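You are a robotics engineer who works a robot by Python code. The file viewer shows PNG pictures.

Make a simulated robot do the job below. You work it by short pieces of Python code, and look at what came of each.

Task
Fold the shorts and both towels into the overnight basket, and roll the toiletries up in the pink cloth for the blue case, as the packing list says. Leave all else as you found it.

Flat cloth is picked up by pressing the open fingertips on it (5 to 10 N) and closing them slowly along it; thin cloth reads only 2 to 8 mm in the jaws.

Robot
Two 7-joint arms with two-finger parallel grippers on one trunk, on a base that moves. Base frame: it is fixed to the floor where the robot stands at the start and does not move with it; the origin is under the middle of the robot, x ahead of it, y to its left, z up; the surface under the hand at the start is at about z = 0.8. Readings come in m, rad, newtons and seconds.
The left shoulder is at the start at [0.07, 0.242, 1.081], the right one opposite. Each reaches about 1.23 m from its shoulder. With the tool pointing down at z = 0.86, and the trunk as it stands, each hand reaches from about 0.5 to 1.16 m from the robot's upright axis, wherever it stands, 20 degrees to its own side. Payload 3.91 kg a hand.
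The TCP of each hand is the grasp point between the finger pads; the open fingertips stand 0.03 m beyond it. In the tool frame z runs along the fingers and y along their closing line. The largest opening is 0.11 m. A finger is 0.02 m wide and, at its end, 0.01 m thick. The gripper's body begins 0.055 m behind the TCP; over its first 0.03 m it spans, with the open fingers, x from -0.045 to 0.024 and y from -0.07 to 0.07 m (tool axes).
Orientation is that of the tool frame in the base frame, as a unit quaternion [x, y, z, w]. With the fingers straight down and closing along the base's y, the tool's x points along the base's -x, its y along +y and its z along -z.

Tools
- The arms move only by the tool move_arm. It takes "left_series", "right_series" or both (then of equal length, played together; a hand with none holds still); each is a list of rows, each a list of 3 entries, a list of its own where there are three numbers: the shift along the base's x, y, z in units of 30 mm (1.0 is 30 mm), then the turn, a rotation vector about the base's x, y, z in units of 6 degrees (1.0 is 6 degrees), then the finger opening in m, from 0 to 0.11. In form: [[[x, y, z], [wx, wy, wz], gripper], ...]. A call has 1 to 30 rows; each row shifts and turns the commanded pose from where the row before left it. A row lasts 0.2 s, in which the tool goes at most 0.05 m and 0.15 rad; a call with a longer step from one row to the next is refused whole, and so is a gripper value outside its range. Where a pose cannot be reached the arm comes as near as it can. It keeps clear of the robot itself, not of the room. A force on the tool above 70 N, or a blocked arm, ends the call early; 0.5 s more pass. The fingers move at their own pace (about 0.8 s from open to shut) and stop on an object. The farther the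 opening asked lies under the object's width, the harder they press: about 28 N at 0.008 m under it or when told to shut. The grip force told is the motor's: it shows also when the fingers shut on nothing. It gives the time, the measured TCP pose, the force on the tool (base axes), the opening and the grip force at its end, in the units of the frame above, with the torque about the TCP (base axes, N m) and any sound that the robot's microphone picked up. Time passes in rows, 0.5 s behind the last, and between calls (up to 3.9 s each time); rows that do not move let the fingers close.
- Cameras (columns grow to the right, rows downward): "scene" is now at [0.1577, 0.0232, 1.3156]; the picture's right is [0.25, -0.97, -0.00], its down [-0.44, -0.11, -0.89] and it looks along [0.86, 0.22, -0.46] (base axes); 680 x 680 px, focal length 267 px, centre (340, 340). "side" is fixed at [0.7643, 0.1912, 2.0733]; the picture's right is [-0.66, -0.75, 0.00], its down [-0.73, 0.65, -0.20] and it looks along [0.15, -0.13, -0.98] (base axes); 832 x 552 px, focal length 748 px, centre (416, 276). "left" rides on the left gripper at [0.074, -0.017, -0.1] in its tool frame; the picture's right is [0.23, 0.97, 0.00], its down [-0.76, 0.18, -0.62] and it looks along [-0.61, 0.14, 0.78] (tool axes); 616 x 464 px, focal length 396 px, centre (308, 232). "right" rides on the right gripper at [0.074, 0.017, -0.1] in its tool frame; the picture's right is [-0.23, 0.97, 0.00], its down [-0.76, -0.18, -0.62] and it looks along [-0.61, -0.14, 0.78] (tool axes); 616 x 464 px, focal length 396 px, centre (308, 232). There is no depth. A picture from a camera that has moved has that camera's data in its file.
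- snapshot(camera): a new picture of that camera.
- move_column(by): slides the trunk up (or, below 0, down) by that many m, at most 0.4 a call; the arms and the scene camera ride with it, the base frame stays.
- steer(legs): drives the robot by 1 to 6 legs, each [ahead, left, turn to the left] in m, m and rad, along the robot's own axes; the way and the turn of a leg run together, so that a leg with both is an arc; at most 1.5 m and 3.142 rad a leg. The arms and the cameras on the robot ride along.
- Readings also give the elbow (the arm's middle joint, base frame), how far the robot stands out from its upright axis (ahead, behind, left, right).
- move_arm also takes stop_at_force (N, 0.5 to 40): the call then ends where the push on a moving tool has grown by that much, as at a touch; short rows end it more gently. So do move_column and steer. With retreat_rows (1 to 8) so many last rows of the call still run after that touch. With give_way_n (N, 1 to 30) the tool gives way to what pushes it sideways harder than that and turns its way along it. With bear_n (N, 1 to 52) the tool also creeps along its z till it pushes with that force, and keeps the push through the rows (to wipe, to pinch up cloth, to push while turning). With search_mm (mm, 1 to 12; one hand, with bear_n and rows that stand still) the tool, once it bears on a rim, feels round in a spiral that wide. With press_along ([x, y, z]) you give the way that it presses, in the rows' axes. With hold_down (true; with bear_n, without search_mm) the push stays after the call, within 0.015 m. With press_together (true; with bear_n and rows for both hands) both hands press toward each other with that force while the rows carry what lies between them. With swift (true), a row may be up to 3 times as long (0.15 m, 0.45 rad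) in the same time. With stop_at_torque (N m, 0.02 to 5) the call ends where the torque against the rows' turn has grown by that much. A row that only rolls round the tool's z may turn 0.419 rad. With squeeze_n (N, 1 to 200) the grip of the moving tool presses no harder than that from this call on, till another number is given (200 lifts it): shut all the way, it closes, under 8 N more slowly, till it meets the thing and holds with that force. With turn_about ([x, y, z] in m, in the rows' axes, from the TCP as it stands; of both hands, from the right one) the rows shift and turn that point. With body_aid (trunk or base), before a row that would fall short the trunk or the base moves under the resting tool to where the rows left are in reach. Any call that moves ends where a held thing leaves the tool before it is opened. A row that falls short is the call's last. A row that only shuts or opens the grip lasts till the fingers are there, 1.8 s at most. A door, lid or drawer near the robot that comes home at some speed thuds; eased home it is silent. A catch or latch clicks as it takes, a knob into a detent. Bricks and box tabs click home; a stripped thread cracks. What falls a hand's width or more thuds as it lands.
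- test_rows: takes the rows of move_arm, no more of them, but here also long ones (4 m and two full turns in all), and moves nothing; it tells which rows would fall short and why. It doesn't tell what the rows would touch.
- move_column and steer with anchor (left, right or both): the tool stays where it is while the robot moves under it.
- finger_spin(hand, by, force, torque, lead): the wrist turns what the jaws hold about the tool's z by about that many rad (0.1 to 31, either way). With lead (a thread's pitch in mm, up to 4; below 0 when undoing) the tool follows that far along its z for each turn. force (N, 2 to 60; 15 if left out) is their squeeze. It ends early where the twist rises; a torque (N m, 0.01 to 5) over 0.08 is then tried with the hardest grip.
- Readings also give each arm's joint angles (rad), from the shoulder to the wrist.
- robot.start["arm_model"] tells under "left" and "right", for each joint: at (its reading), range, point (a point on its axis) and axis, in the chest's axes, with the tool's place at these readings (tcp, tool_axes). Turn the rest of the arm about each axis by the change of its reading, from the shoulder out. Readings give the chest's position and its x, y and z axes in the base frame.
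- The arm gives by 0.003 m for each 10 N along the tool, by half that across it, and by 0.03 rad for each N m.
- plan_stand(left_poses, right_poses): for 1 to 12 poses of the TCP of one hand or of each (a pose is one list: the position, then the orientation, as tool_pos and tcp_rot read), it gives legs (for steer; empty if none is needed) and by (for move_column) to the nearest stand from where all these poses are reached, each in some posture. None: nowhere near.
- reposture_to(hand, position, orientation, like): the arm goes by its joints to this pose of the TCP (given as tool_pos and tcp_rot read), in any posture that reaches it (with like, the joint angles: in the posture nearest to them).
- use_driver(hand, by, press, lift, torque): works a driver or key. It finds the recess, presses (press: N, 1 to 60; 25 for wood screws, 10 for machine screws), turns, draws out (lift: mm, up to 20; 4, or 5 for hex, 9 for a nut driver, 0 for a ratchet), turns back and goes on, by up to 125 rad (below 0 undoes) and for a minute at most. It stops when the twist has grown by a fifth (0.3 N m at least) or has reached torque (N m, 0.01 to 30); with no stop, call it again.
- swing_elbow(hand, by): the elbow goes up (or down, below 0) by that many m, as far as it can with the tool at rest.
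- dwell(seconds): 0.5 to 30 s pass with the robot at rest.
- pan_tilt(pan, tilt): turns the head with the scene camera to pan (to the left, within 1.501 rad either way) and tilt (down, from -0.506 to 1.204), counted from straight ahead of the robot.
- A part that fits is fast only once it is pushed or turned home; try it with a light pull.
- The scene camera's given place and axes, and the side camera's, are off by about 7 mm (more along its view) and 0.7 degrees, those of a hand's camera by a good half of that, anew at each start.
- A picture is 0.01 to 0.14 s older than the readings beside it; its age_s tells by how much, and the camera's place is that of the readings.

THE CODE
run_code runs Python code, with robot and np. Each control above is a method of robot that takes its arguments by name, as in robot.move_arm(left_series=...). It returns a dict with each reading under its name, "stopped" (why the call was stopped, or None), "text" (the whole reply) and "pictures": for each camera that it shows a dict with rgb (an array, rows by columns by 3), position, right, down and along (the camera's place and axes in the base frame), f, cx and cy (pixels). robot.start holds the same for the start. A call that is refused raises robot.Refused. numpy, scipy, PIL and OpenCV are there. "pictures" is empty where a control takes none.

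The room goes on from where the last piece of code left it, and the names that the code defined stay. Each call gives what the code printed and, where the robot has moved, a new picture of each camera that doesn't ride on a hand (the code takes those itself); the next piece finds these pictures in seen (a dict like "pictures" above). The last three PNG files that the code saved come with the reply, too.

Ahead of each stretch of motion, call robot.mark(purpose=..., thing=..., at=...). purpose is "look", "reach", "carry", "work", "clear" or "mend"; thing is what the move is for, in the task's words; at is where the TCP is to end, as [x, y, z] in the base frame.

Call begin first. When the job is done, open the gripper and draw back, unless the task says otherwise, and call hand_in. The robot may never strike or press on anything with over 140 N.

Request:
begin()

```text
The code runs in /workdir/runs/start0.
time: 0.0
left_tool_pos: [0.729, 0.5051, 1.3661]
left_tcp_rot: [0.0, 1.0, 0.0, -0.001]
left_wrist_force: [0.0, 0.0, 0.0]
left_torque: [0.0, 0.0, 0.0]
left_gripper_width: 0.1101
left_finger_force: 0.1
left_joint angles: [2.063, -0.328, 1.339, 1.388, 1.15, 2.011, 1.932]
left_elbow: [0.527, 0.102, 1.335]
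right_tool_pos: [0.6294, -0.1293, 1.4399]
right_tcp_rot: [0.0, 1.0, 0.0, -0.001]
right_wrist_force: [0.0, 0.0, 0.0]
right_torque: [0.0, 0.0, 0.0]
right_gripper_width: 0.1101
right_finger_force: 0.0
right_joint angles: [2.705, 0.531, -2.073, 1.576, -0.654, 1.761, -2.258]
right_elbow: [0.29, -0.488, 1.511]
trunk travel left (down, up): [-0.526, 0.414]
robot x, y, heading: [-0.001, -0.003, -0.004]
stands out: [0.79, 0.27, 0.58, 0.59]
chest position: [0.0097, -0.001, 1.0799]
chest axes: [[1.0, -0.0002, -0.009], [0.0002, 1.0, 0.0009], [0.009, -0.0009, 1.0]]
head pan, tilt: [0.25, 0.466]
at 0 s; pictures: scene, side
```

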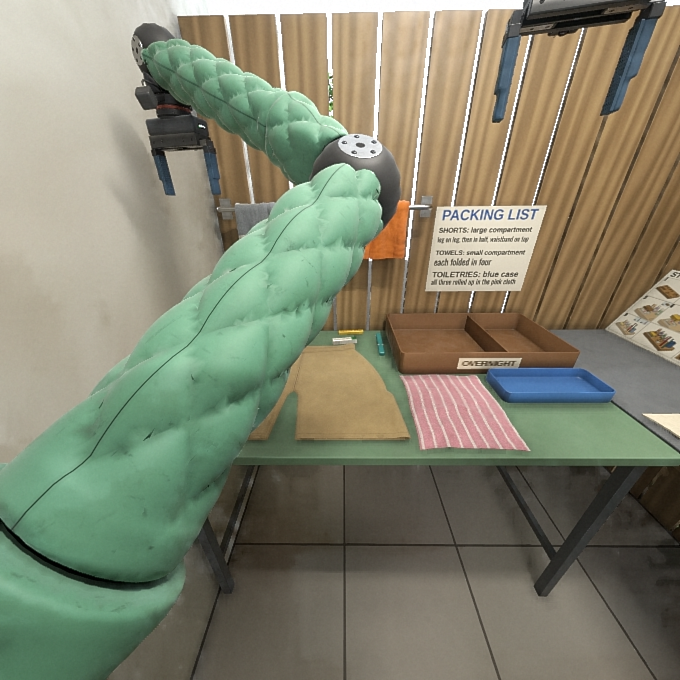

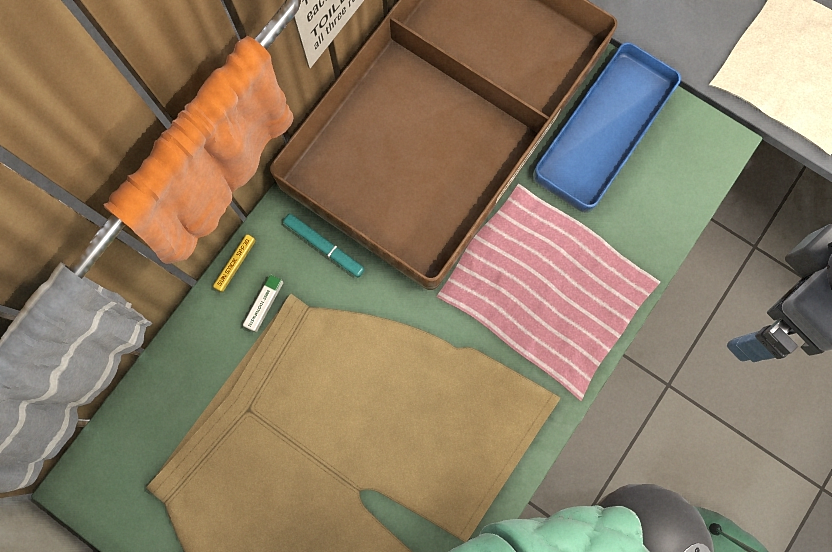

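```python
from PIL import Image
import cv2, json
print(robot.start.keys())
print(robot.start['text'])
print(json.dumps(robot.start['arm_model'],default=lambda o:np.array(o).tolist()))
P=robot.start['pictures']
for k,v in P.items(): print(k,{a:(b if a!='rgb' else b.shape) for a,b in v.items()})
def crop(p,box,s,name):
    im=Image.fromarray(p['rgb']).crop(box); im=im.resize((int(im.width*s),int(im.height*s)),Image.LANCZOS); im.save(name)
crop(P['scene'],(400,190,600,310),5,'a.png')
L=robot.snapshot(camera='left'); R=robot.snapshot(camera='right')
print(L.keys())
Image.fromarray(L['pictures']['left']['rgb']).save('b.png')
Image.fromarray(R['pictures']['right']['rgb']).save('c.png')
```

```text
dict_keys(['stopped', 'text', 'time', 'left_tool_pos', 'left_tcp_rot', 'left_wrist_force', 'left_torque', 'left_gripper_width', 'left_finger_force', 'left_joint angles', 'left_elbow', 'right_tool_pos', 'right_tcp_rot', 'right_wrist_force', 'right_torque', 'right_gripper_width', 'right_finger_force', 'right_joint angles', 'right_elbow', 'trunk travel left (down, up)', 'robot x, y, heading', 'stands out', 'chest position', 'chest axes', 'head pan, tilt', 'pictures', 'arm_model'])
time: 0.0
left_tool_pos: [0.729, 0.5051, 1.3661]
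left_tcp_rot: [0.0, 1.0, 0.0, -0.001]
left_wrist_force: [0.0, 0.0, 0.0]
left_torque: [0.0, 0.0, 0.0]
left_gripper_width: 0.1101
left_finger_force: 0.1
left_joint angles: [2.063, -0.328, 1.339, 1.388, 1.15, 2.011, 1.932]
left_elbow: [0.527, 0.102, 1.335]
right_tool_pos: [0.6294, -0.1293, 1.4399]
right_tcp_rot: [0.0, 1.0, 0.0, -0.001]
right_wrist_force: [0.0, 0.0, 0.0]
right_torque: [0.0, 0.0, 0.0]
right_gripper_width: 0.1101
right_finger_force: 0.0
right_joint angles: [2.705, 0.531, -2.073, 1.576, -0.654, 1.761, -2.258]
right_elbow: [0.29, -0.488, 1.511]
trunk travel left (down, up): [-0.526, 0.414]
robot x, y, heading: [-0.001, -0.003, -0.004]
stands out: [0.79, 0.27, 0.58, 0.59]
chest position: [0.0097, -0.001, 1.0799]
chest axes: [[1.0, -0.0002, -0.009], [0.0002, 1.0, 0.0009], [0.009, -0.0009, 1.0]]
head pan, tilt: [0.25, 0.466]
{"left": {"at": [2.06263, -0.32882, 1.33779, 1.38684, 1.15052, 2.01062, 1.9326], "range": [[-1.15192, 2.96706], [-0.40143, 2.56563], [-2.56563, 2.56563], [0.03491, 2.51327], [-2.86234, 2.86234], [-2.00713, 2.00713], [-3.00197, 3.00197]], "point": [[0.0603, 0.1569, 0.0011], [0.0603, 0.2435, 0.0011], [0.1949, 0.1912, 0.0748], [0.5153, 0.1033, 0.2601], [0.5946, 0.2205, 0.3429], [0.7011, 0.508, 0.4888], [0.702, 0.5079, 0.4338]], "axis": [[0.0, -1.0, 0.0009], [-0.4802, 0.0008, 0.8772], [-0.8302, 0.3224, -0.4548], [-0.5326, -0.2178, 0.8179], [-0.3137, -0.8467, -0.4297], [-0.935, 0.3543, -0.0156], [-0.0162, 0.0013, 0.9999]], "slides": [false, false, false, false, false, false, false], "tcp": [0.7042, 0.5077, 0.2989], "tool_axes": [[-0.9999, 0.0004, -0.0162], [0.0005, 1.0, -0.0013], [0.0162, -0.0013, -0.9999]]}, "right": {"at": [2.70474, 0.52971, -2.07397, 1.57603, -0.6538, 1.76069, -2.25846], "range": [[-1.15192, 2.96706], [-0.40143, 2.56563], [-2.56563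, 2.56563], [0.03491, 2.51327], [-2.86234, 2.86234], [-2.00713, 2.00713], [-3.00197, 3.00197]], "point": [[0.0603, -0.1549, 0.0014], [0.0603, -0.2415, 0.0015], [0.1183, -0.3234, 0.129], [0.277, -0.4863, 0.4339], [0.3895, -0.3837, 0.4947], [0.6001, -0.1262, 0.5619], [0.6011, -0.1263, 0.5069]], "axis": [[0.0, -1.0, 0.0009], [0.9099, -0.0004, -0.4149], [0.358, -0.5046, 0.7856], [-0.696, 0.4166, 0.5848], [0.6205, 0.7588, 0.198], [-0.7722, 0.6353, -0.0143], [0.0171, -0.0018, -0.9999]], "slides": [false, false, false, false, false, false, false], "tcp": [0.6034, -0.1265, 0.372], "tool_axes": [[-0.9999, 0.0006, -0.0171], [0.0007, 1.0, -0.0018], [0.0171, -0.0018, -0.9999]]}}
scene {'position': array([0.1577, 0.0232, 1.3156]), 'right': array([ 0.2462, -0.9692, -0.0031]), 'down': array([-0.4441, -0.1099, -0.8892]), 'along': array([ 0.8615,  0.2203, -0.4575]), 'f': 266.7, 'cx': 340.0, 'cy': 340.0, 'age_s': 0.116, 'rgb': (680, 680, 3)}
right {'position': array([ 0.5558, -0.1118,  1.5414]), 'right': array([0.2267, 0.974 , 0.0027]), 'down': array([ 0.7629, -0.1793,  0.6211]), 'along': array([ 0.6054, -0.1388, -0.7838]), 'f': 395.7, 'cx': 308.0, 'cy': 232.0, 'age_s': 0.121, 'rgb': (464, 616, 3)}
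left {'position': array([0.6565, 0.4874, 1.4673]), 'right': array([-0.2281,  0.9736,  0.0042]), 'down': array([0.7632, 0.1761, 0.6218]), 'along': array([ 0.6046,  0.145 , -0.7832]), 'f': 395.7, 'cx': 308.0, 'cy': 232.0, 'age_s': 0.125, 'rgb': (464, 616, 3)}
side {'position': array([0.7643, 0.1912, 2.0733]), 'right': array([-0.6642, -0.7476,  0.    ]), 'down': array([-0.7321,  0.6504, -0.2025]), 'along': array([ 0.1514, -0.1345, -0.9793]), 'f': 747.5, 'cx': 416.0, 'cy': 276.0, 'age_s': 0.105, 'rgb': (552, 832, 3)}
dict_keys(['stopped', 'text', 'taken', 'pictures'])
at 0 s; pictures: a.png, b.png, c.png
```

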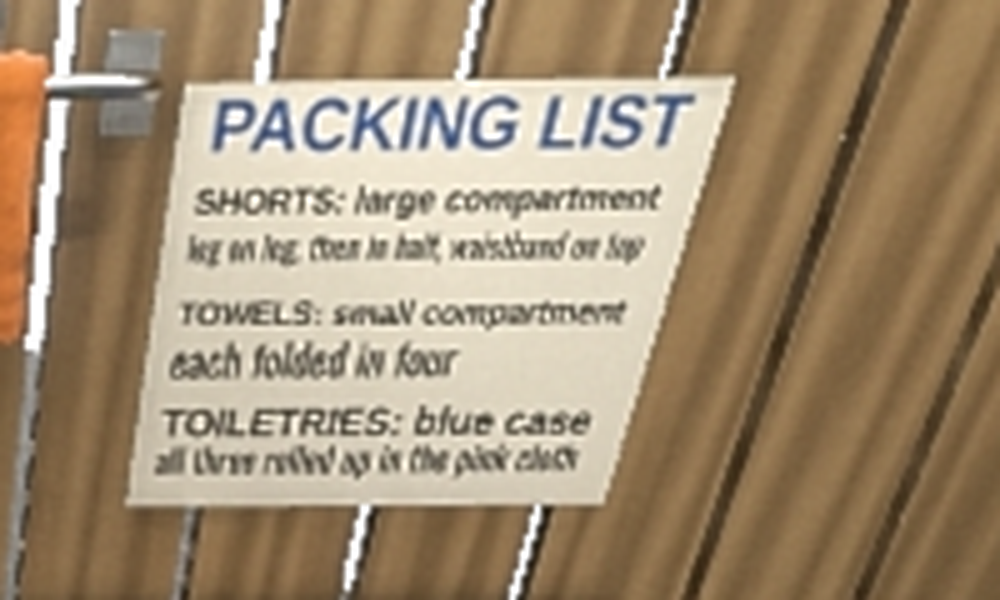

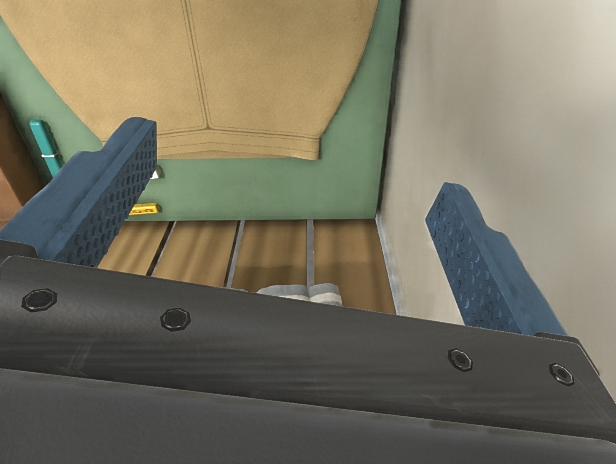

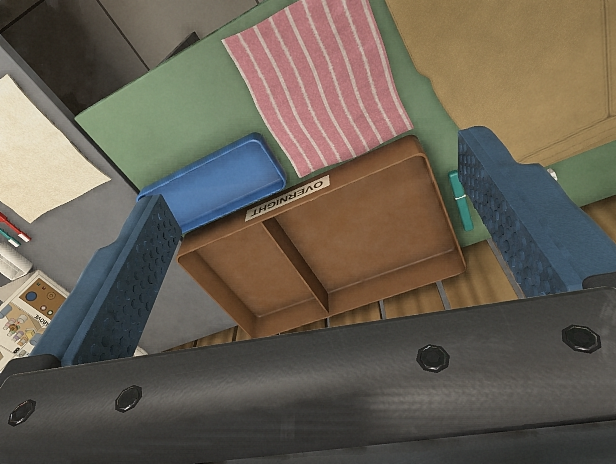

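```python
def ray(p,u,v):
    d=np.array(p['along'])+np.array(p['right'])*(u-p['cx'])/p['f']+np.array(p['down'])*(v-p['cy'])/p['f']
    return np.array(p['position']),d/np.linalg.norm(d)
def onz(p,u,v,z):
    o,d=ray(p,u,v); return o+d*(z-o[2])/d[2]
def proj(p,X):
    X=np.asarray(X,float)-np.array(p['position'])
    w=X@np.array(p['along'])
    return np.stack([p['cx']+p['f']*(X@np.array(p['right']))/w,p['cy']+p['f']*(X@np.array(p['down']))/w],-1)
def tri(*obs):
    A=np.zeros((3,3));b=np.zeros(3)
    for p,u,v in obs:
        o,d=ray(p,u,v);M=np.eye(3)-np.outer(d,d);A+=M;b+=M@o
    X=np.linalg.solve(A,b)
    return X.round(4),[np.round(proj(p,X)-[u,v],1).tolist() for p,u,v in obs]
def ortho(p,z,xr=(0.45,1.35),yr=(-0.55,0.9),res=0.00125,name=None,grid=0.1):
    xs=np.arange(xr[1],xr[0],-res);ys=np.arange(yr[1],yr[0],-res)
    X,Y=np.meshgrid(xs,ys,indexing='ij')
    uv=proj(p,np.stack([X,Y,np.full_like(X,z)],-1)).astype(np.float32)
    im=cv2.remap(np.ascontiguousarray(p['rgb']),uv[...,0],uv[...,1],cv2.INTER_CUBIC)
    if grid:
        ov=im.copy()
        for x in np.arange(np.ceil(xr[0]/grid-1e-6)*grid,xr[1],grid):
            r=int(round((xr[1]-x)/res));cv2.line(ov,(0,r),(im.shape[1],r),(255,255,255),1)
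        for y in np.arange(np.ceil(yr[0]/grid-1e-6)*grid,yr[1],grid):
            c=int(round((yr[1]-y)/res));cv2.line(ov,(c,0),(c,im.shape[0]),(255,255,255),1)
        im=cv2.addWeighted(im,0.65,ov,0.35,0)
        for x in np.arange(np.ceil(xr[0]/grid-1e-6)*grid,xr[1],grid):
            r=int(round((xr[1]-x)/res));cv2.putText(im,'%.2f'%x,(2,r-2),0,0.42,(255,255,0),1)
        for y in np.arange(np.ceil(yr[0]/grid-1e-6)*grid,yr[1],grid):
            c=int(round((yr[1]-y)/res));cv2.putText(im,'%.2f'%y,(c+2,12),0,0.42,(255,255,0),1)
    if name: Image.fromarray(im).save(name)
    return im
S0,D0,L0,R0=P['scene'],P['side'],P['left'],P['right']
print('pink near right',tri((S0,529,450),(D0,659,282),(R0,222,41)))
print('pink near left',tri((S0,421,449),(D0,582,400)))
print('pink far left',tri((S0,402,375),(D0,439,295),(R0,413,127)))
print('pink far right',tri((S0,476,375),(D0,519,185),(R0,300,177)))
print('shorts hem R outer',tri((S0,410,438),(D0,560,398)))
print('shorts waist R',tri((S0,354,344),(D0,291,294)))
print('shorts waist L',tri((L0,319,158),(D0,146,488)))
print('table corner',tri((L0,376,217),(D0,33,497)))
print('table corner near R',tri((R0,75,118),(D0,761,138)))
print('basket FL top',tri((R0,421,136),(D0,432,283),(S0,400,351)))
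print('basket BL top',tri((R0,466,272),(D0,272,171),(S0,386,314)))
print('basket FR top',tri((R0,178,258),(D0,617,21),(S0,579,351)))
ortho(D0,0.8,name='a.png');ortho(S0,0.8,name='b.png');ortho(R0,0.8,name='c.png');
```

```text
pink near right (array([ 0.6774, -0.2879,  0.8137]), [[-0.2, -0.6], [-1.0, -1.9], [-0.4, -3.0]])
pink near left (array([ 0.6182, -0.0488,  0.8141]), [[-0.3, -0.0], [0.2, -0.2]])
pink far left (array([0.908 , 0.0111, 0.8164]), [[-1.5, -0.8], [-0.1, -0.2], [-2.7, -0.4]])
pink far right (array([ 0.9621, -0.2245,  0.8193]), [[-0.5, -0.7], [-0.9, -0.7], [-1.4, -1.6]])
shorts hem R outer (array([ 0.6449, -0.0238,  0.8142]), [[-0.3, -0.0], [0.2, -0.3]])
shorts waist R (array([1.0766, 0.2   , 0.817 ]), [[0.2, -0.0], [-0.3, 0.4]])
shorts waist L (array([0.9911, 0.5869, 0.8026]), [[-1.5, -1.4], [-2.3, 0.7]])
table corner (array([1.1047, 0.7393, 0.7917]), [[-1.7, -1.0], [-2.5, 1.4]])
table corner near R (array([ 0.7383, -0.5909,  0.8434]), [[-0.4, 0.1], [-0.4, 0.3]])
basket FL top (array([0.9103, 0.0185, 0.8932]), [[2.5, 8.7], [4.0, 5.3], [0.6, 2.3]])
basket BL top (array([1.2399, 0.0935, 0.8961]), [[-1.2, -2.6], [-2.6, 0.3], [0.7, -1.0]])
basket FR top (array([ 1.0532, -0.5233,  0.8995]), [[-3.1, -0.9], [-2.6, 0.8], [-0.8, -0.7]])
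at 0 s; pictures: a.png, b.png, c.png
```

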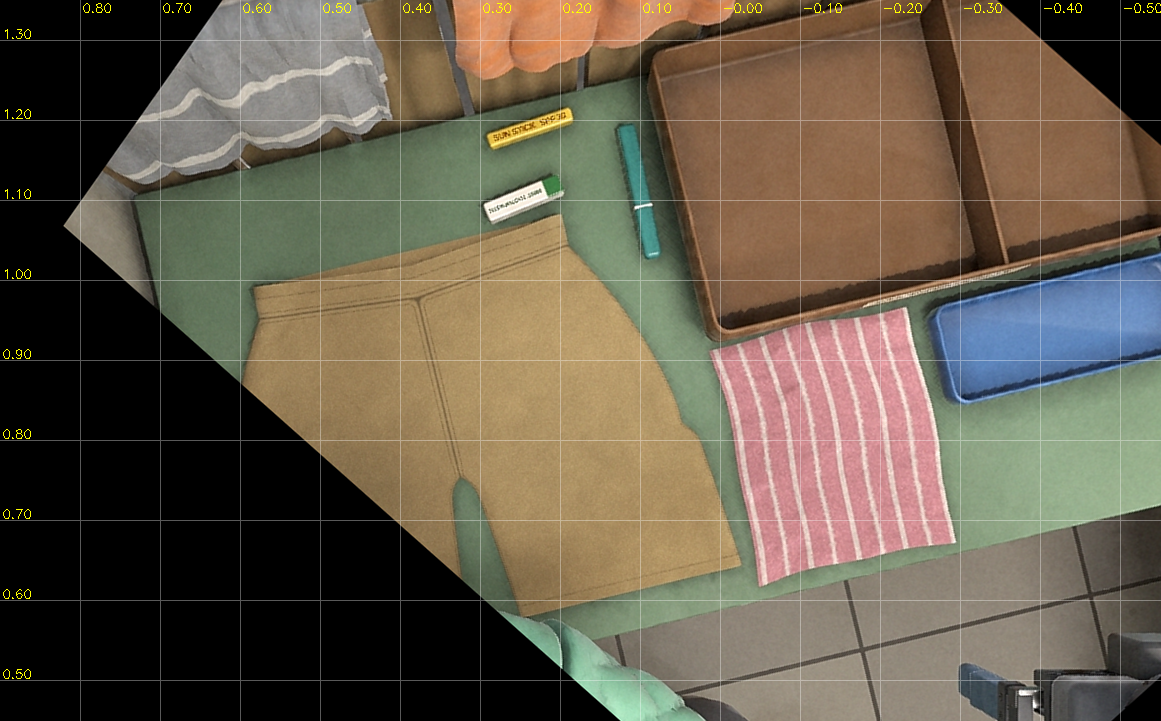

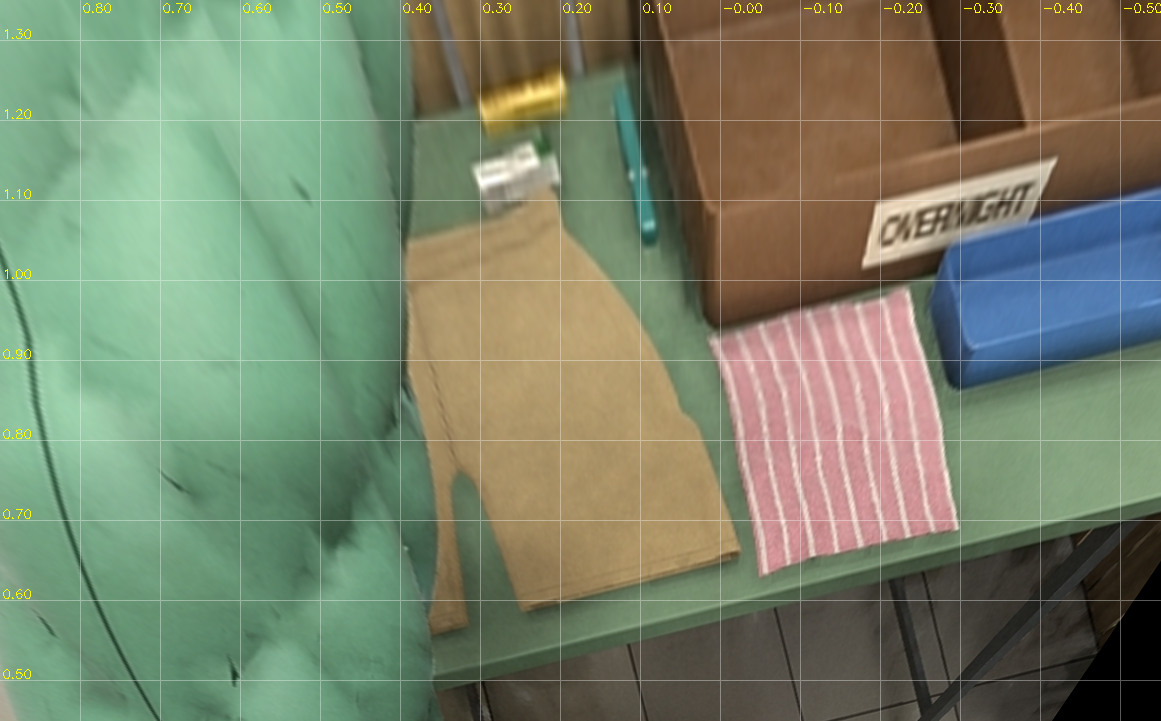

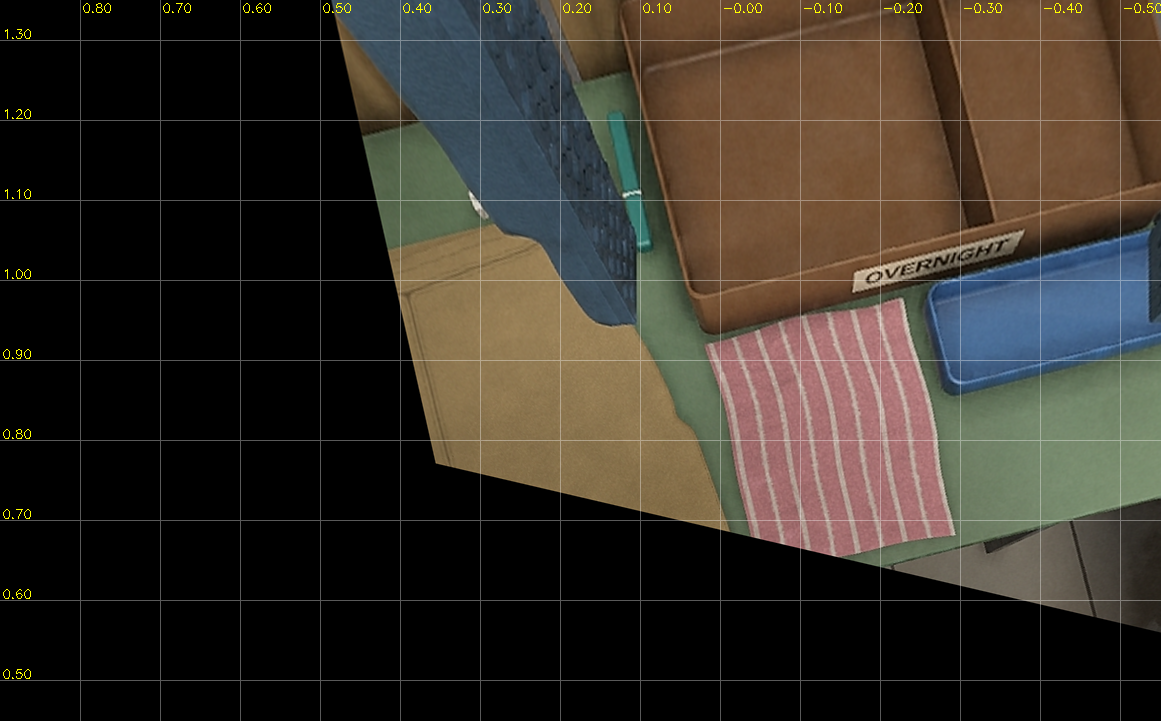

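```python
for pts in [[(S0,235,458),(S0,500,459),(S0,670,460)],[(L0,110,221),(L0,376,217)],[(D0,33,497),(D0,270,190)],[(D0,761,138),(D0,527,500)]]:
    X=np.array([onz(p,u,v,0.805) for p,u,v in pts]); d=X[-1]-X[0]; print(X.round(3).tolist(), np.degrees(np.arctan2(d[1],d[0])))
TH=np.radians(13.5)
def RZ(t): return np.array([[np.cos(t),-np.sin(t),0],[np.sin(t),np.cos(t),0],[0,0,1]])
def W(a,b=None,z=None):
    if b is not None: a=[a,b,z]
    return np.asarray(a,float)@RZ(TH).T
def T(X): return np.asarray(X,float)@RZ(TH)
def tz(p,u,v,z): return T(onz(p,u,v,z)).round(4)
def ttri(*obs):
    X,e=tri(*obs); return T(X).round(4),e
def orthoT(p,z,ar=(0.5,1.35),br=(-0.85,0.55),res=0.00125,name=None,grid=0.1):
    xs=np.arange(ar[1],ar[0],-res);ys=np.arange(br[1],br[0],-res)
    X,Y=np.meshgrid(xs,ys,indexing='ij')
    Pw=W(np.stack([X,Y,np.full_like(X,z)],-1))
    uv=proj(p,Pw).astype(np.float32)
    uv[((Pw-p['position'])@p['along'])<0.01]=-100
    im=cv2.remap(np.ascontiguousarray(p['rgb']),uv[...,0],uv[...,1],cv2.INTER_CUBIC)
    if grid:
        ov=im.copy()
        gx=np.arange(np.ceil(ar[0]/grid-1e-6)*grid,ar[1],grid);gy=np.arange(np.ceil(br[0]/grid-1e-6)*grid,br[1],grid)
        for x in gx:
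            r=int(round((ar[1]-x)/res));cv2.line(ov,(0,r),(im.shape[1],r),(255,255,255),1)
        for y in gy:
            c=int(round((br[1]-y)/res));cv2.line(ov,(c,0),(c,im.shape[0]),(255,255,255),1)
        im=cv2.addWeighted(im,0.65,ov,0.35,0)
        for x in gx:
            r=int(round((ar[1]-x)/res));cv2.putText(im,'%.2f'%x,(2,r-2),0,0.42,(255,255,0),1)
        for y in gy:
            c=int(round((br[1]-y)/res));cv2.putText(im,'%.2f'%y,(c+2,12),0,0.42,(255,255,0),1)
    if name: Image.fromarray(im).save(name)
    return im
orthoT(D0,0.81,name='a.png');orthoT(L0,0.81,name='b.png')
crop(D0,(0,0,340,552),2,'c.png')
print('wall floor',tz(S0,222,592,0),tz(S0,192,678,0),tz(S0,252,500,0))
print('table legs',tz(S0,228,592,0),tz(S0,540,596,0))
```

```text
[[0.499, 0.356, 0.805], [0.641, -0.221, 0.805], [0.73, -0.586, 0.805]] -76.19887677381425
[[1.232, 0.201, 0.805], [1.097, 0.739, 0.805]] 104.07824142416784
[[1.1, 0.729, 0.805], [1.249, 0.107, 0.805]] -76.55191116107645
[[0.737, -0.616, 0.805], [0.561, 0.129, 0.805]] 103.29992255339634
wall floor [0.6165 0.445  0.    ] [0.4098 0.4545 0.    ] [0.9699 0.4391 0.    ]
table legs [0.6168 0.4221 0.    ] [ 0.6194 -0.7553  0.    ]
at 0 s; pictures: a.png, b.png, c.png
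```

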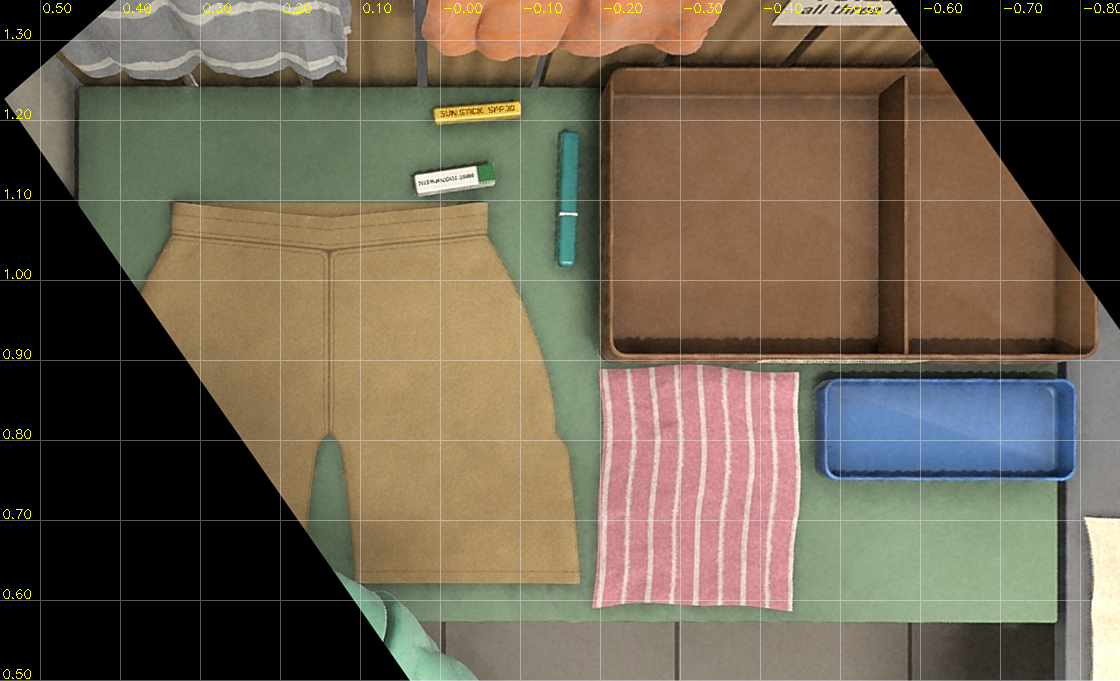

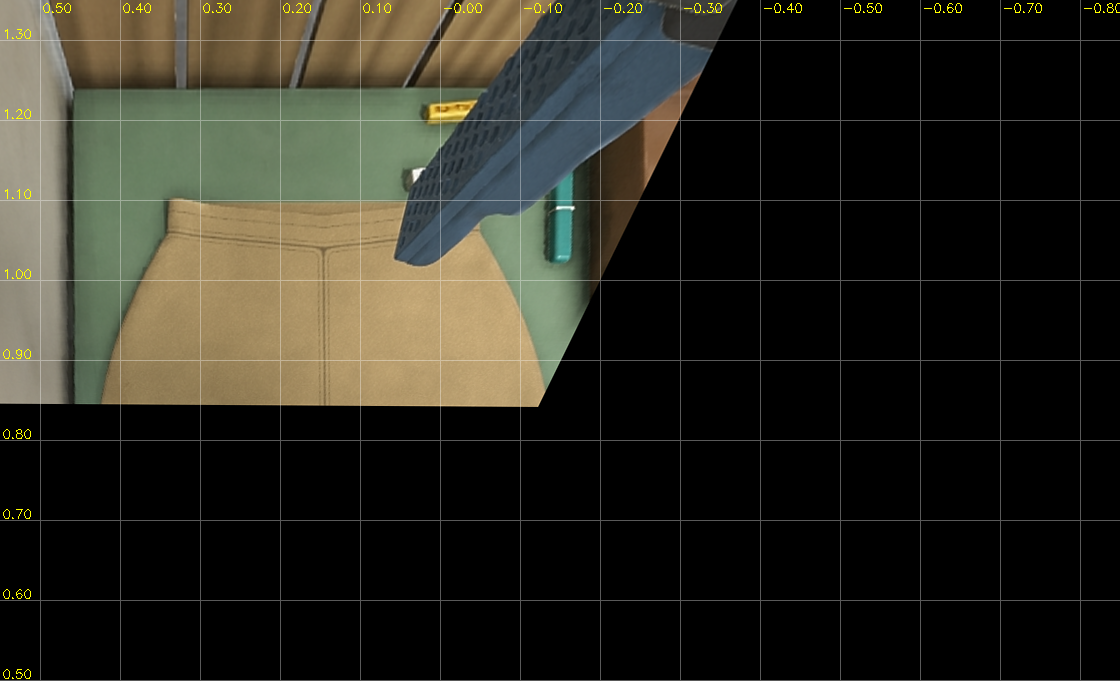

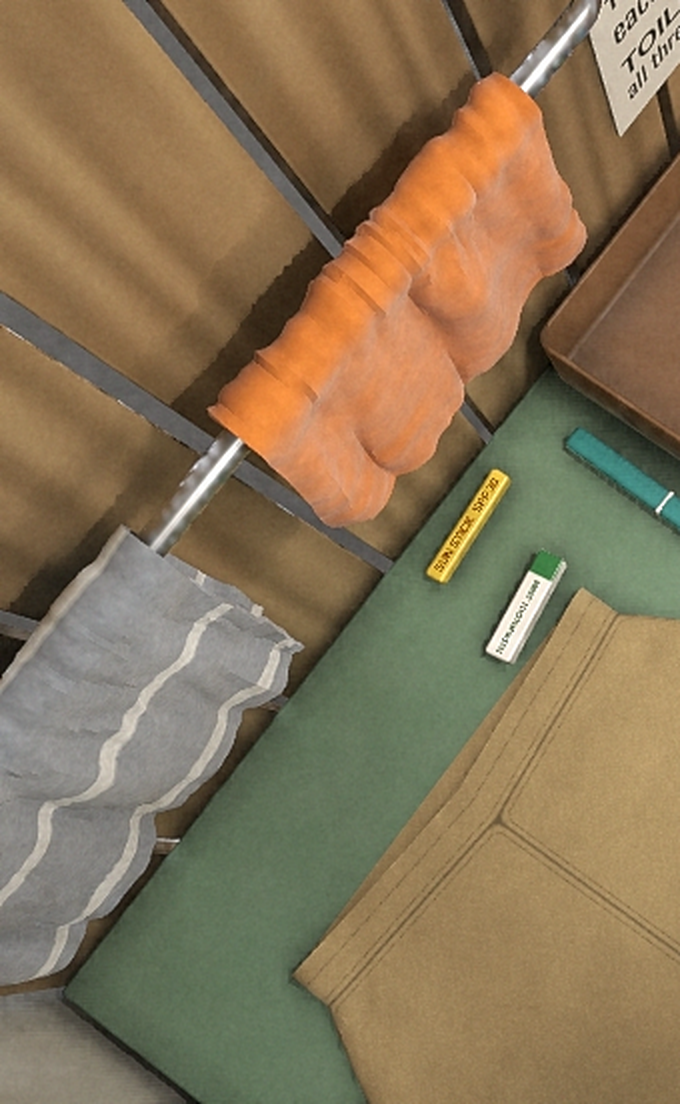

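```python
from scipy.spatial.transform import Rotation as Rot, Slerp
AM=robot.start['arm_model']
def fk(hand,q):
    m=AM[hand];R=np.eye(3);t=np.zeros(3);pts=[];axs=[]
    for i in range(7):
        p=R@np.array(m['point'][i])+t;ax=R@np.array(m['axis'][i]);ax/=np.linalg.norm(ax)
        pts.append(p);axs.append(ax)
        Ri=Rot.from_rotvec(ax*(q[i]-m['at'][i])).as_matrix()
        R=Ri@R;t=Ri@(t-p)+p
    return R@np.array(m['tcp'])+t, R@np.array(m['tool_axes']).T, np.array(pts), np.array(axs)
for h in ['left','right']:
    p,Rm,pts,axs=fk(h,np.zeros(7));print(h,p.round(3),Rm.round(2),pts.round(3),axs.round(2),sep='\n')
r=robot.test_rows(left_series=[[[0,0,-10],[0,0,0],0.05]]);print(r)
print('wall corner', [ (T(o+d*((1.25-T(o)[0])/T(d)[0]))).round(3) for o,d in [ray(L0,382,225),ray(L0,402,315),ray(S0,178,16),ray(S0,215,210)]])
print('orange bottom right',ttri((S0,405,258),(D0,291,118)))
print('orange top right',ttri((S0,409,201),(D0,255,39)))
print('grey top right',ttri((S0,275,204),(D0,66,266)))
crop(S0,(190,170,450,290),4,'a.png')
```

```text
left
[ 0.071  0.243 -1.229]
[[-1.    0.    0.01]
 [ 0.    1.   -0.  ]
 [-0.01 -0.   -1.  ]]
[[ 6.000e-02  1.570e-01  1.000e-03]
 [ 6.000e-02  2.430e-01  1.000e-03]
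 [ 6.200e-02  2.430e-01 -1.610e-01]
 [ 1.020e-01  2.430e-01 -5.390e-01]
 [ 6.700e-02  2.430e-01 -6.990e-01]
 [ 7.000e-02  2.430e-01 -1.039e+00]
 [ 7.000e-02  2.430e-01 -1.094e+00]]
[[ 0.   -1.    0.  ]
 [ 1.    0.    0.01]
 [-0.01  0.    1.  ]
 [ 0.   -1.    0.  ]
 [-0.01  0.    1.  ]
 [-0.   -1.    0.  ]
 [-0.01  0.    1.  ]]
right
[ 0.072 -0.243 -1.228]
[[-1.   -0.    0.01]
 [-0.    1.   -0.  ]
 [-0.01 -0.   -1.  ]]
[[ 6.000e-02 -1.550e-01  1.000e-03]
 [ 6.000e-02 -2.420e-01  1.000e-03]
 [ 6.200e-02 -2.420e-01 -1.610e-01]
 [ 1.020e-01 -2.420e-01 -5.390e-01]
 [ 6.700e-02 -2.420e-01 -6.990e-01]
 [ 7.000e-02 -2.420e-01 -1.038e+00]
 [ 7.000e-02 -2.420e-01 -1.093e+00]]
[[ 0.   -1.    0.  ]
 [-1.   -0.   -0.01]
 [ 0.01 -0.   -1.  ]
 [-0.   -1.    0.  ]
 [ 0.01 -0.   -1.  ]
 [ 0.   -1.    0.  ]
 [ 0.01 -0.   -1.  ]]
{'stopped': None, 'text': 'every row is in reach', 'every row is in reach': '', 'pictures': {}}
wall corner [array([1.25 , 0.474, 0.819]), array([1.25 , 0.47 , 1.055]), array([1.25, 0.46, 1.79]), array([1.25 , 0.463, 1.293])]
orange bottom right (array([ 1.1592, -0.2348,  1.1363]), [[-0.5, 0.1], [0.9, -1.0]])
orange top right (array([ 1.1746, -0.2353,  1.3206]), [[0.6, -0.1], [-1.3, 1.3]])
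grey top right (array([1.1653, 0.1462, 1.3145]), [[21.2, -0.7], [-30.8, 62.5]])
at 0 s; pictures: scene, side, a.png
```

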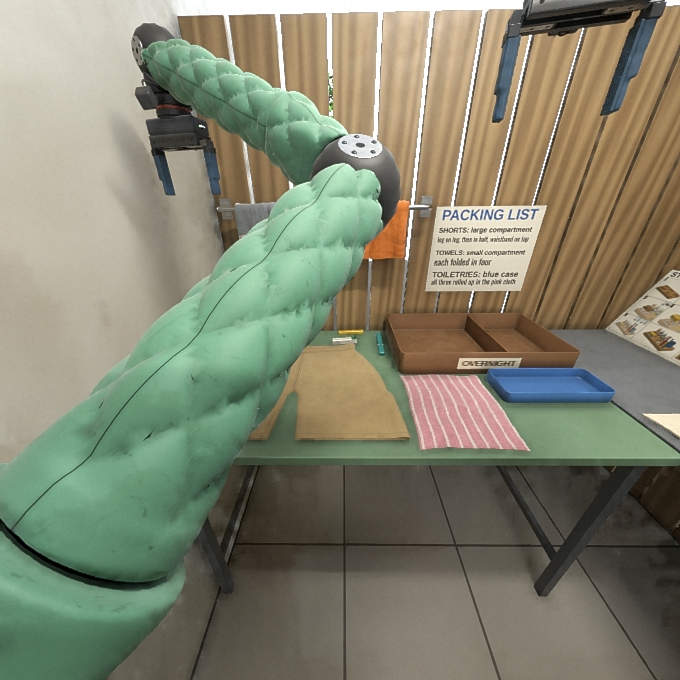

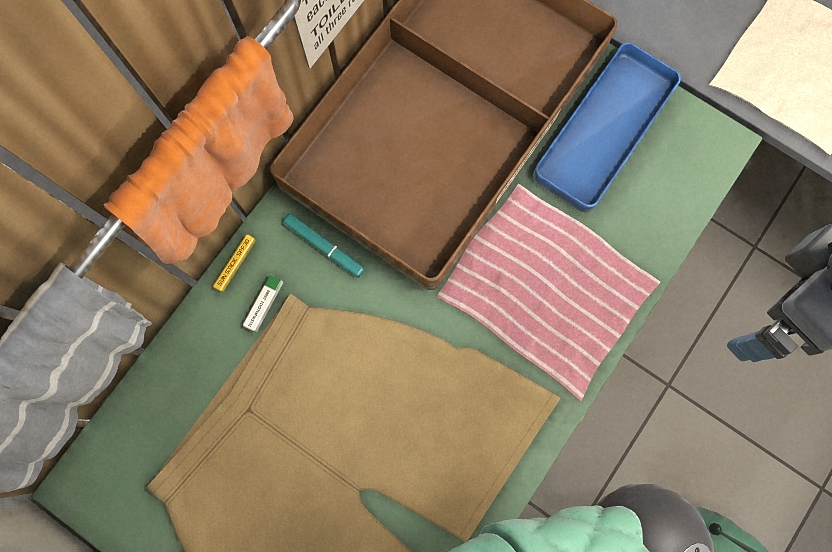

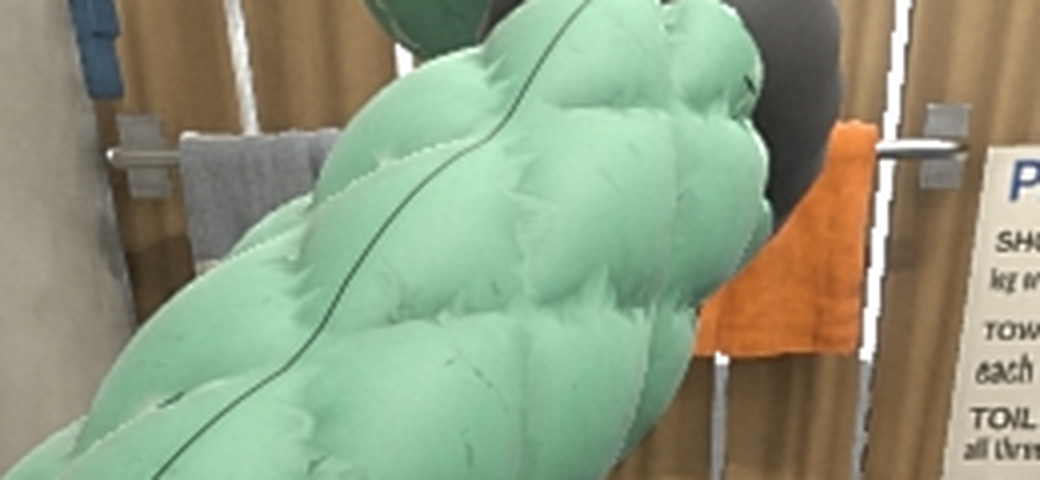

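```python
def ori(yaw=0,lean=0,roll=0):
    """tool axes in table frame. yaw about vertical (0: camera toward robot, closing along b); lean about closing axis (+: hand leans to camera side)"""
    R0=np.diag([-1.,1,-1])
    return RZ(np.radians(yaw))@R0@Rot.from_euler('y',-lean,degrees=True).as_matrix()@Rot.from_euler('x',roll,degrees=True).as_matrix()
print(ori(0,30).round(2))
TIP=0.03
ZT=0.808
def chest(st):
    a,b,phi,dz=st
    Rc=RZ(np.radians(phi)); return np.array([a,b,1.08+dz])+Rc@np.array([0.015,0,0]),Rc
def ik(hand,st,p,Rm,q0,it=60,elb=None):
    c,Rc=chest(st);pt=Rc.T@(np.array(p)-c);Rt=Rc.T@Rm;q=np.array(q0,float);rg=np.array(AM[hand]['range'])
    for k in range(it):
        pp,RR,pts,axs=fk(hand,q)
        e=np.r_[pt-pp,0.3*Rot.from_matrix(Rt@RR.T).as_rotvec()]
        if np.linalg.norm(e)<2e-4: break
        J=np.vstack([np.cross(axs,pp-pts).T,0.3*axs.T])
        w=np.ones(7)
        for _ in range(3):
            Jw=J*w
            dq=w*(Jw.T@np.linalg.solve(Jw@Jw.T+1e-4*np.eye(6),e))
            bad=((q<=rg[:,0]+0.021)&(dq<0))|((q>=rg[:,1]-0.021)&(dq>0))
            if not bad.any():break
            w[bad]=0
        s=min(1,0.25/max(1e-9,abs(dq).max()))
        q=np.clip(q+s*dq,rg[:,0]+0.02,rg[:,1]-0.02)
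    pp,RR,pts,axs=fk(hand,q)
    err=np.linalg.norm(np.r_[pt-pp,0.3*Rot.from_matrix(Rt@RR.T).as_rotvec()])
    return q,err,(pts@Rc.T+c)
def interp(keys,ds=0.03,da=0.12):
    out=[keys[0]]
    for (p0,R0_),(p1,R1_) in zip(keys[:-1],keys[1:]):
        rv=Rot.from_matrix(R1_@R0_.T).as_rotvec();p0=np.array(p0);p1=np.array(p1)
        n=int(max(1,np.ceil(np.linalg.norm(p1-p0)/ds),np.ceil(np.linalg.norm(rv)/da)))
        for i in range(1,n+1): out.append((p0+(p1-p0)*i/n,Rot.from_rotvec(rv*i/n).as_matrix()@R0_))
    return out
def simpath(hand,st,keys,q0,verbose=True):
    q=np.array(q0);res=[]
    for k0,k1 in zip([keys[0]]+keys[:-1],keys):
        me=0;mb=-9
        for p,Rm in interp([k0,k1]):
            q,err,pts=ik(hand,st,p,Rm,q);me=max(me,err);mb=max(mb,pts[3][1]);res.append((q,err,pts))
        if verbose: print(hand[0],np.round(k1[0],3),'err %.3f'%me,'q',q.round(2),'elb',pts[3].round(2),'maxb %.2f'%mb,'wr',pts[5].round(2))
    return res
def tcp_from_tip(tip,Rm): return np.array(tip,float)-TIP*Rm[:,2]
qL0=np.array(robot.start['left_joint angles']);qR0=np.array(robot.start['right_joint angles'])
def startpose(hand,st,q):
    c,Rc=chest(st);p,Rm,_,_=fk(hand,q);return (Rc@p+c,Rc@Rm)
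for st in [(0.16,-0.12,10,0.15),(0.18,-0.16,15,0.15)]:
  for yaw,l0,l1 in [(90,15,45),(-90,-32,-70)]:
    print(st,yaw)
    for hand,q0,a,d in [('left',qL0,0.655,0.29),('right',qR0,1.07,0.175)]:
        ks=[startpose(hand,st,q0)]
        for t,h,l in [(1,0.1,l0),(1,0,l0),(0,d*0.85,(l0+l1)/2),(-1,0.03,l1)]:
            Rm=ori(yaw,l);ks.append((tcp_from_tip([a,0.14+t*d,ZT+h],Rm),Rm))
        simpath(hand,st,ks,q0)
```

```text
[[-0.87  0.    0.5 ]
 [ 0.    1.    0.  ]
 [-0.5   0.   -0.87]]
(0.16, -0.12, 10, 0.15) 90
l [0.779 0.505 1.528] err 0.000 q [ 2.06 -0.33  1.34  1.39  1.15  2.01  1.93] elb [0.66 0.07 1.49] maxb 0.07 wr [0.78 0.51 1.72]
l [0.655 0.422 0.937] err 0.089 q [ 0.72 -0.38  0.86  2.21  2.1   1.99  2.98] elb [0.58 0.02 0.87] maxb 0.07 wr [0.63 0.43 1.15]
l [0.655 0.422 0.837] err 0.118 q [ 0.64 -0.38  0.95  2.14  2.25  1.95  2.98] elb [0.54 0.02 0.84] maxb 0.02 wr [0.62 0.46 1.06]
l [0.655 0.125 1.08 ] err 0.209 q [ 0.4  -0.38 -0.16  2.47  1.54  1.99  2.98] elb [ 0.46 -0.03  0.79] maxb 0.02 wr [0.6  0.08 1.25]
l [ 0.655 -0.171  0.859] err 0.390 q [ 0.   -0.38 -0.75  2.21  1.28  1.99  2.98] elb [ 0.26 -0.08  0.74] maxb -0.03 wr [ 0.59 -0.19  1.1 ]
r [ 0.791 -0.138  1.603] err 0.000 q [ 2.7   0.53 -2.07  1.58 -0.65  1.76 -2.26] elb [ 0.53 -0.55  1.66] maxb -0.55 wr [ 0.79 -0.14  1.79]
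r [1.07  0.307 0.937] err 0.331 q [ 1.68  0.25 -1.87  1.16 -1.7   1.   -2.98] elb [ 0.82 -0.35  1.29] maxb -0.31 wr [1.09 0.05 1.2 ]
r [1.07  0.307 0.837] err 0.329 q [ 1.63  0.15 -1.99  1.09 -1.75  0.85 -2.98] elb [ 0.82 -0.3   1.25] maxb -0.28 wr [1.08 0.1  1.1 ]
r [1.07  0.125 0.983] err 0.289 q [ 2.02  0.42 -2.34  1.54 -1.54  0.44 -2.98] elb [ 0.77 -0.46  1.43] maxb -0.30 wr [ 1.04 -0.1   1.21]
r [ 1.07  -0.056  0.859] err 0.252 q [ 1.81  0.4  -2.55  1.41 -2.84 -0.5  -1.88] elb [ 0.8  -0.45  1.33] maxb -0.38 wr [ 1.07 -0.19  0.99]
(0.16, -0.12, 10, 0.15) -90
l [0.779 0.505 1.528] err 0.000 q [ 2.06 -0.33  1.34  1.39  1.15  2.01  1.93] elb [0.66 0.07 1.49] maxb 0.07 wr [0.78 0.51 1.72]
l [0.655 0.414 0.933] err 0.021 q [ 0.39 -0.38  0.48  2.25  2.15  1.81  0.38] elb [ 0.45 -0.01  0.77] maxb 0.07 wr [0.66 0.31 1.09]
l [0.655 0.414 0.833] err 0.000 q [ 0.24 -0.38  0.49  2.17  2.27  1.68  0.53] elb [ 0.38 -0.02  0.75] maxb -0.01 wr [0.66 0.31 0.99]
l [0.655 0.117 1.073] err 0.031 q [ 0.21 -0.38 -0.39  2.32  1.54  1.99  0.59] elb [ 0.37 -0.05  0.75] maxb -0.02 wr [ 0.64 -0.03  1.17]
l [ 0.655 -0.178  0.848] err 0.055 q [-0.11 -0.38 -0.79  1.78  1.38  1.99  1.32] elb [ 0.21 -0.09  0.74] maxb -0.05 wr [ 0.62 -0.33  0.9 ]
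r [ 0.791 -0.138  1.603] err 0.000 q [ 2.7   0.53 -2.07  1.58 -0.65  1.76 -2.26] elb [ 0.53 -0.55  1.66] maxb -0.55 wr [ 0.79 -0.14  1.79]
r [1.07  0.299 0.933] err 0.000 q [ 1.75 -0.15 -2.41  0.89 -0.28  0.69 -0.98] elb [ 0.78 -0.15  1.3 ] maxb -0.15 wr [1.07 0.2  1.09]
r [1.07  0.299 0.833] err 0.000 q [ 1.6  -0.18 -2.42  0.78 -0.3   0.66 -1.04] elb [ 0.78 -0.13  1.22] maxb -0.13 wr [1.07 0.2  0.99]
r [1.07  0.117 0.976] err 0.000 q [ 1.75  0.33 -2.17  1.33 -0.25  0.49 -1.28] elb [ 0.81 -0.4   1.31] maxb -0.13 wr [ 1.07 -0.03  1.1 ]
r [ 1.07  -0.063  0.848] err 0.000 q [ 1.31  0.67 -1.79  1.34 -0.16  0.63 -1.79] elb [ 0.75 -0.57  1.11] maxb -0.40 wr [ 1.07 -0.24  0.91]
(0.18, -0.16, 15, 0.15) 90
l [0.743 0.517 1.528] err 0.000 q [ 2.06 -0.33  1.34  1.39  1.15  2.01  1.93] elb [0.67 0.08 1.49] maxb 0.08 wr [0.74 0.52 1.72]
l [0.655 0.422 0.937] err 0.084 q [ 0.7  -0.38  0.81  2.16  2.13  1.99  2.98] elb [0.58 0.02 0.86] maxb 0.08 wr [0.63 0.43 1.14]
l [0.655 0.422 0.837] err 0.112 q [ 0.62 -0.38  0.9   2.1   2.28  1.94  2.98] elb [0.55 0.01 0.83] maxb 0.02 wr [0.62 0.45 1.06]
l [0.655 0.125 1.08 ] err 0.199 q [ 0.37 -0.38 -0.17  2.47  1.61  1.99  2.98] elb [ 0.46 -0.05  0.78] maxb 0.01 wr [0.6  0.08 1.24]
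l [ 0.655 -0.171  0.859] err 0.375 q [-0.04 -0.38 -0.78  2.26  1.35  1.99  2.98] elb [ 0.26 -0.12  0.74] maxb -0.05 wr [ 0.59 -0.2   1.1 ]
r [ 0.81  -0.123  1.603] err 0.000 q [ 2.7   0.53 -2.07  1.58 -0.65  1.76 -2.26] elb [ 0.59 -0.55  1.66] maxb -0.55 wr [ 0.81 -0.12  1.79]
r [1.07  0.307 0.937] err 0.266 q [ 1.61  0.25 -1.78  1.16 -1.74  1.05 -2.98] elb [ 0.86 -0.33  1.25] maxb -0.32 wr [1.09 0.1  1.17]
r [1.07  0.307 0.837] err 0.298 q [ 1.58  0.18 -1.94  1.1  -1.75  0.89 -2.98] elb [ 0.85 -0.29  1.23] maxb -0.27 wr [1.08 0.13 1.08]
r [1.07  0.125 0.983] err 0.243 q [ 1.93  0.45 -2.24  1.56 -1.55  0.51 -2.98] elb [ 0.83 -0.45  1.39] maxb -0.29 wr [ 1.04 -0.05  1.18]
r [ 1.07  -0.056  0.859] err 0.246 q [ 1.83  0.48 -2.55  1.5  -2.84 -0.41 -1.87] elb [ 0.84 -0.47  1.33] maxb -0.40 wr [ 1.07 -0.19  0.99]
(0.18, -0.16, 15, 0.15) -90
l [0.743 0.517 1.528] err 0.000 q [ 2.06 -0.33  1.34  1.39  1.15  2.01  1.93] elb [0.67 0.08 1.49] maxb 0.08 wr [0.74 0.52 1.72]
l [0.655 0.414 0.933] err 0.021 q [ 0.4  -0.38  0.47  2.22  2.19  1.79  0.34] elb [ 0.46 -0.02  0.78] maxb 0.08 wr [0.66 0.31 1.09]
l [0.655 0.414 0.833] err 0.000 q [ 0.26 -0.38  0.48  2.14  2.29  1.66  0.48] elb [ 0.4  -0.04  0.75] maxb -0.02 wr [0.66 0.31 0.99]
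l [0.655 0.117 1.073] err 0.022 q [ 0.22 -0.38 -0.41  2.34  1.59  1.99  0.55] elb [ 0.38 -0.08  0.75] maxb -0.04 wr [ 0.65 -0.03  1.18]
l [ 0.655 -0.178  0.848] err 0.032 q [-0.15 -0.38 -0.83  1.81  1.37  1.99  1.3 ] elb [ 0.21 -0.14  0.74] maxb -0.08 wr [ 0.63 -0.34  0.9 ]
r [ 0.81  -0.123  1.603] err 0.000 q [ 2.7   0.53 -2.07  1.58 -0.65  1.76 -2.26] elb [ 0.59 -0.55  1.66] maxb -0.55 wr [ 0.81 -0.12  1.79]
r [1.07  0.299 0.933] err 0.000 q [ 1.78 -0.1  -2.43  0.96 -0.28  0.63 -0.92] elb [ 0.81 -0.16  1.32] maxb -0.16 wr [1.07 0.2  1.09]
r [1.07  0.299 0.833] err 0.000 q [ 1.63 -0.12 -2.44  0.86 -0.3   0.59 -0.98] elb [ 0.81 -0.15  1.24] maxb -0.15 wr [1.07 0.2  0.99]
r [1.07  0.117 0.976] err 0.000 q [ 1.78  0.4  -2.2   1.41 -0.28  0.41 -1.22] elb [ 0.85 -0.42  1.32] maxb -0.15 wr [ 1.07 -0.03  1.1 ]
r [ 1.07  -0.063  0.848] err 0.000 q [ 1.28  0.76 -1.74  1.45 -0.2   0.54 -1.75] elb [ 0.79 -0.61  1.11] maxb -0.42 wr [ 1.07 -0.24  0.91]
at 0 s; pictures: none, as the robot has not moved
```

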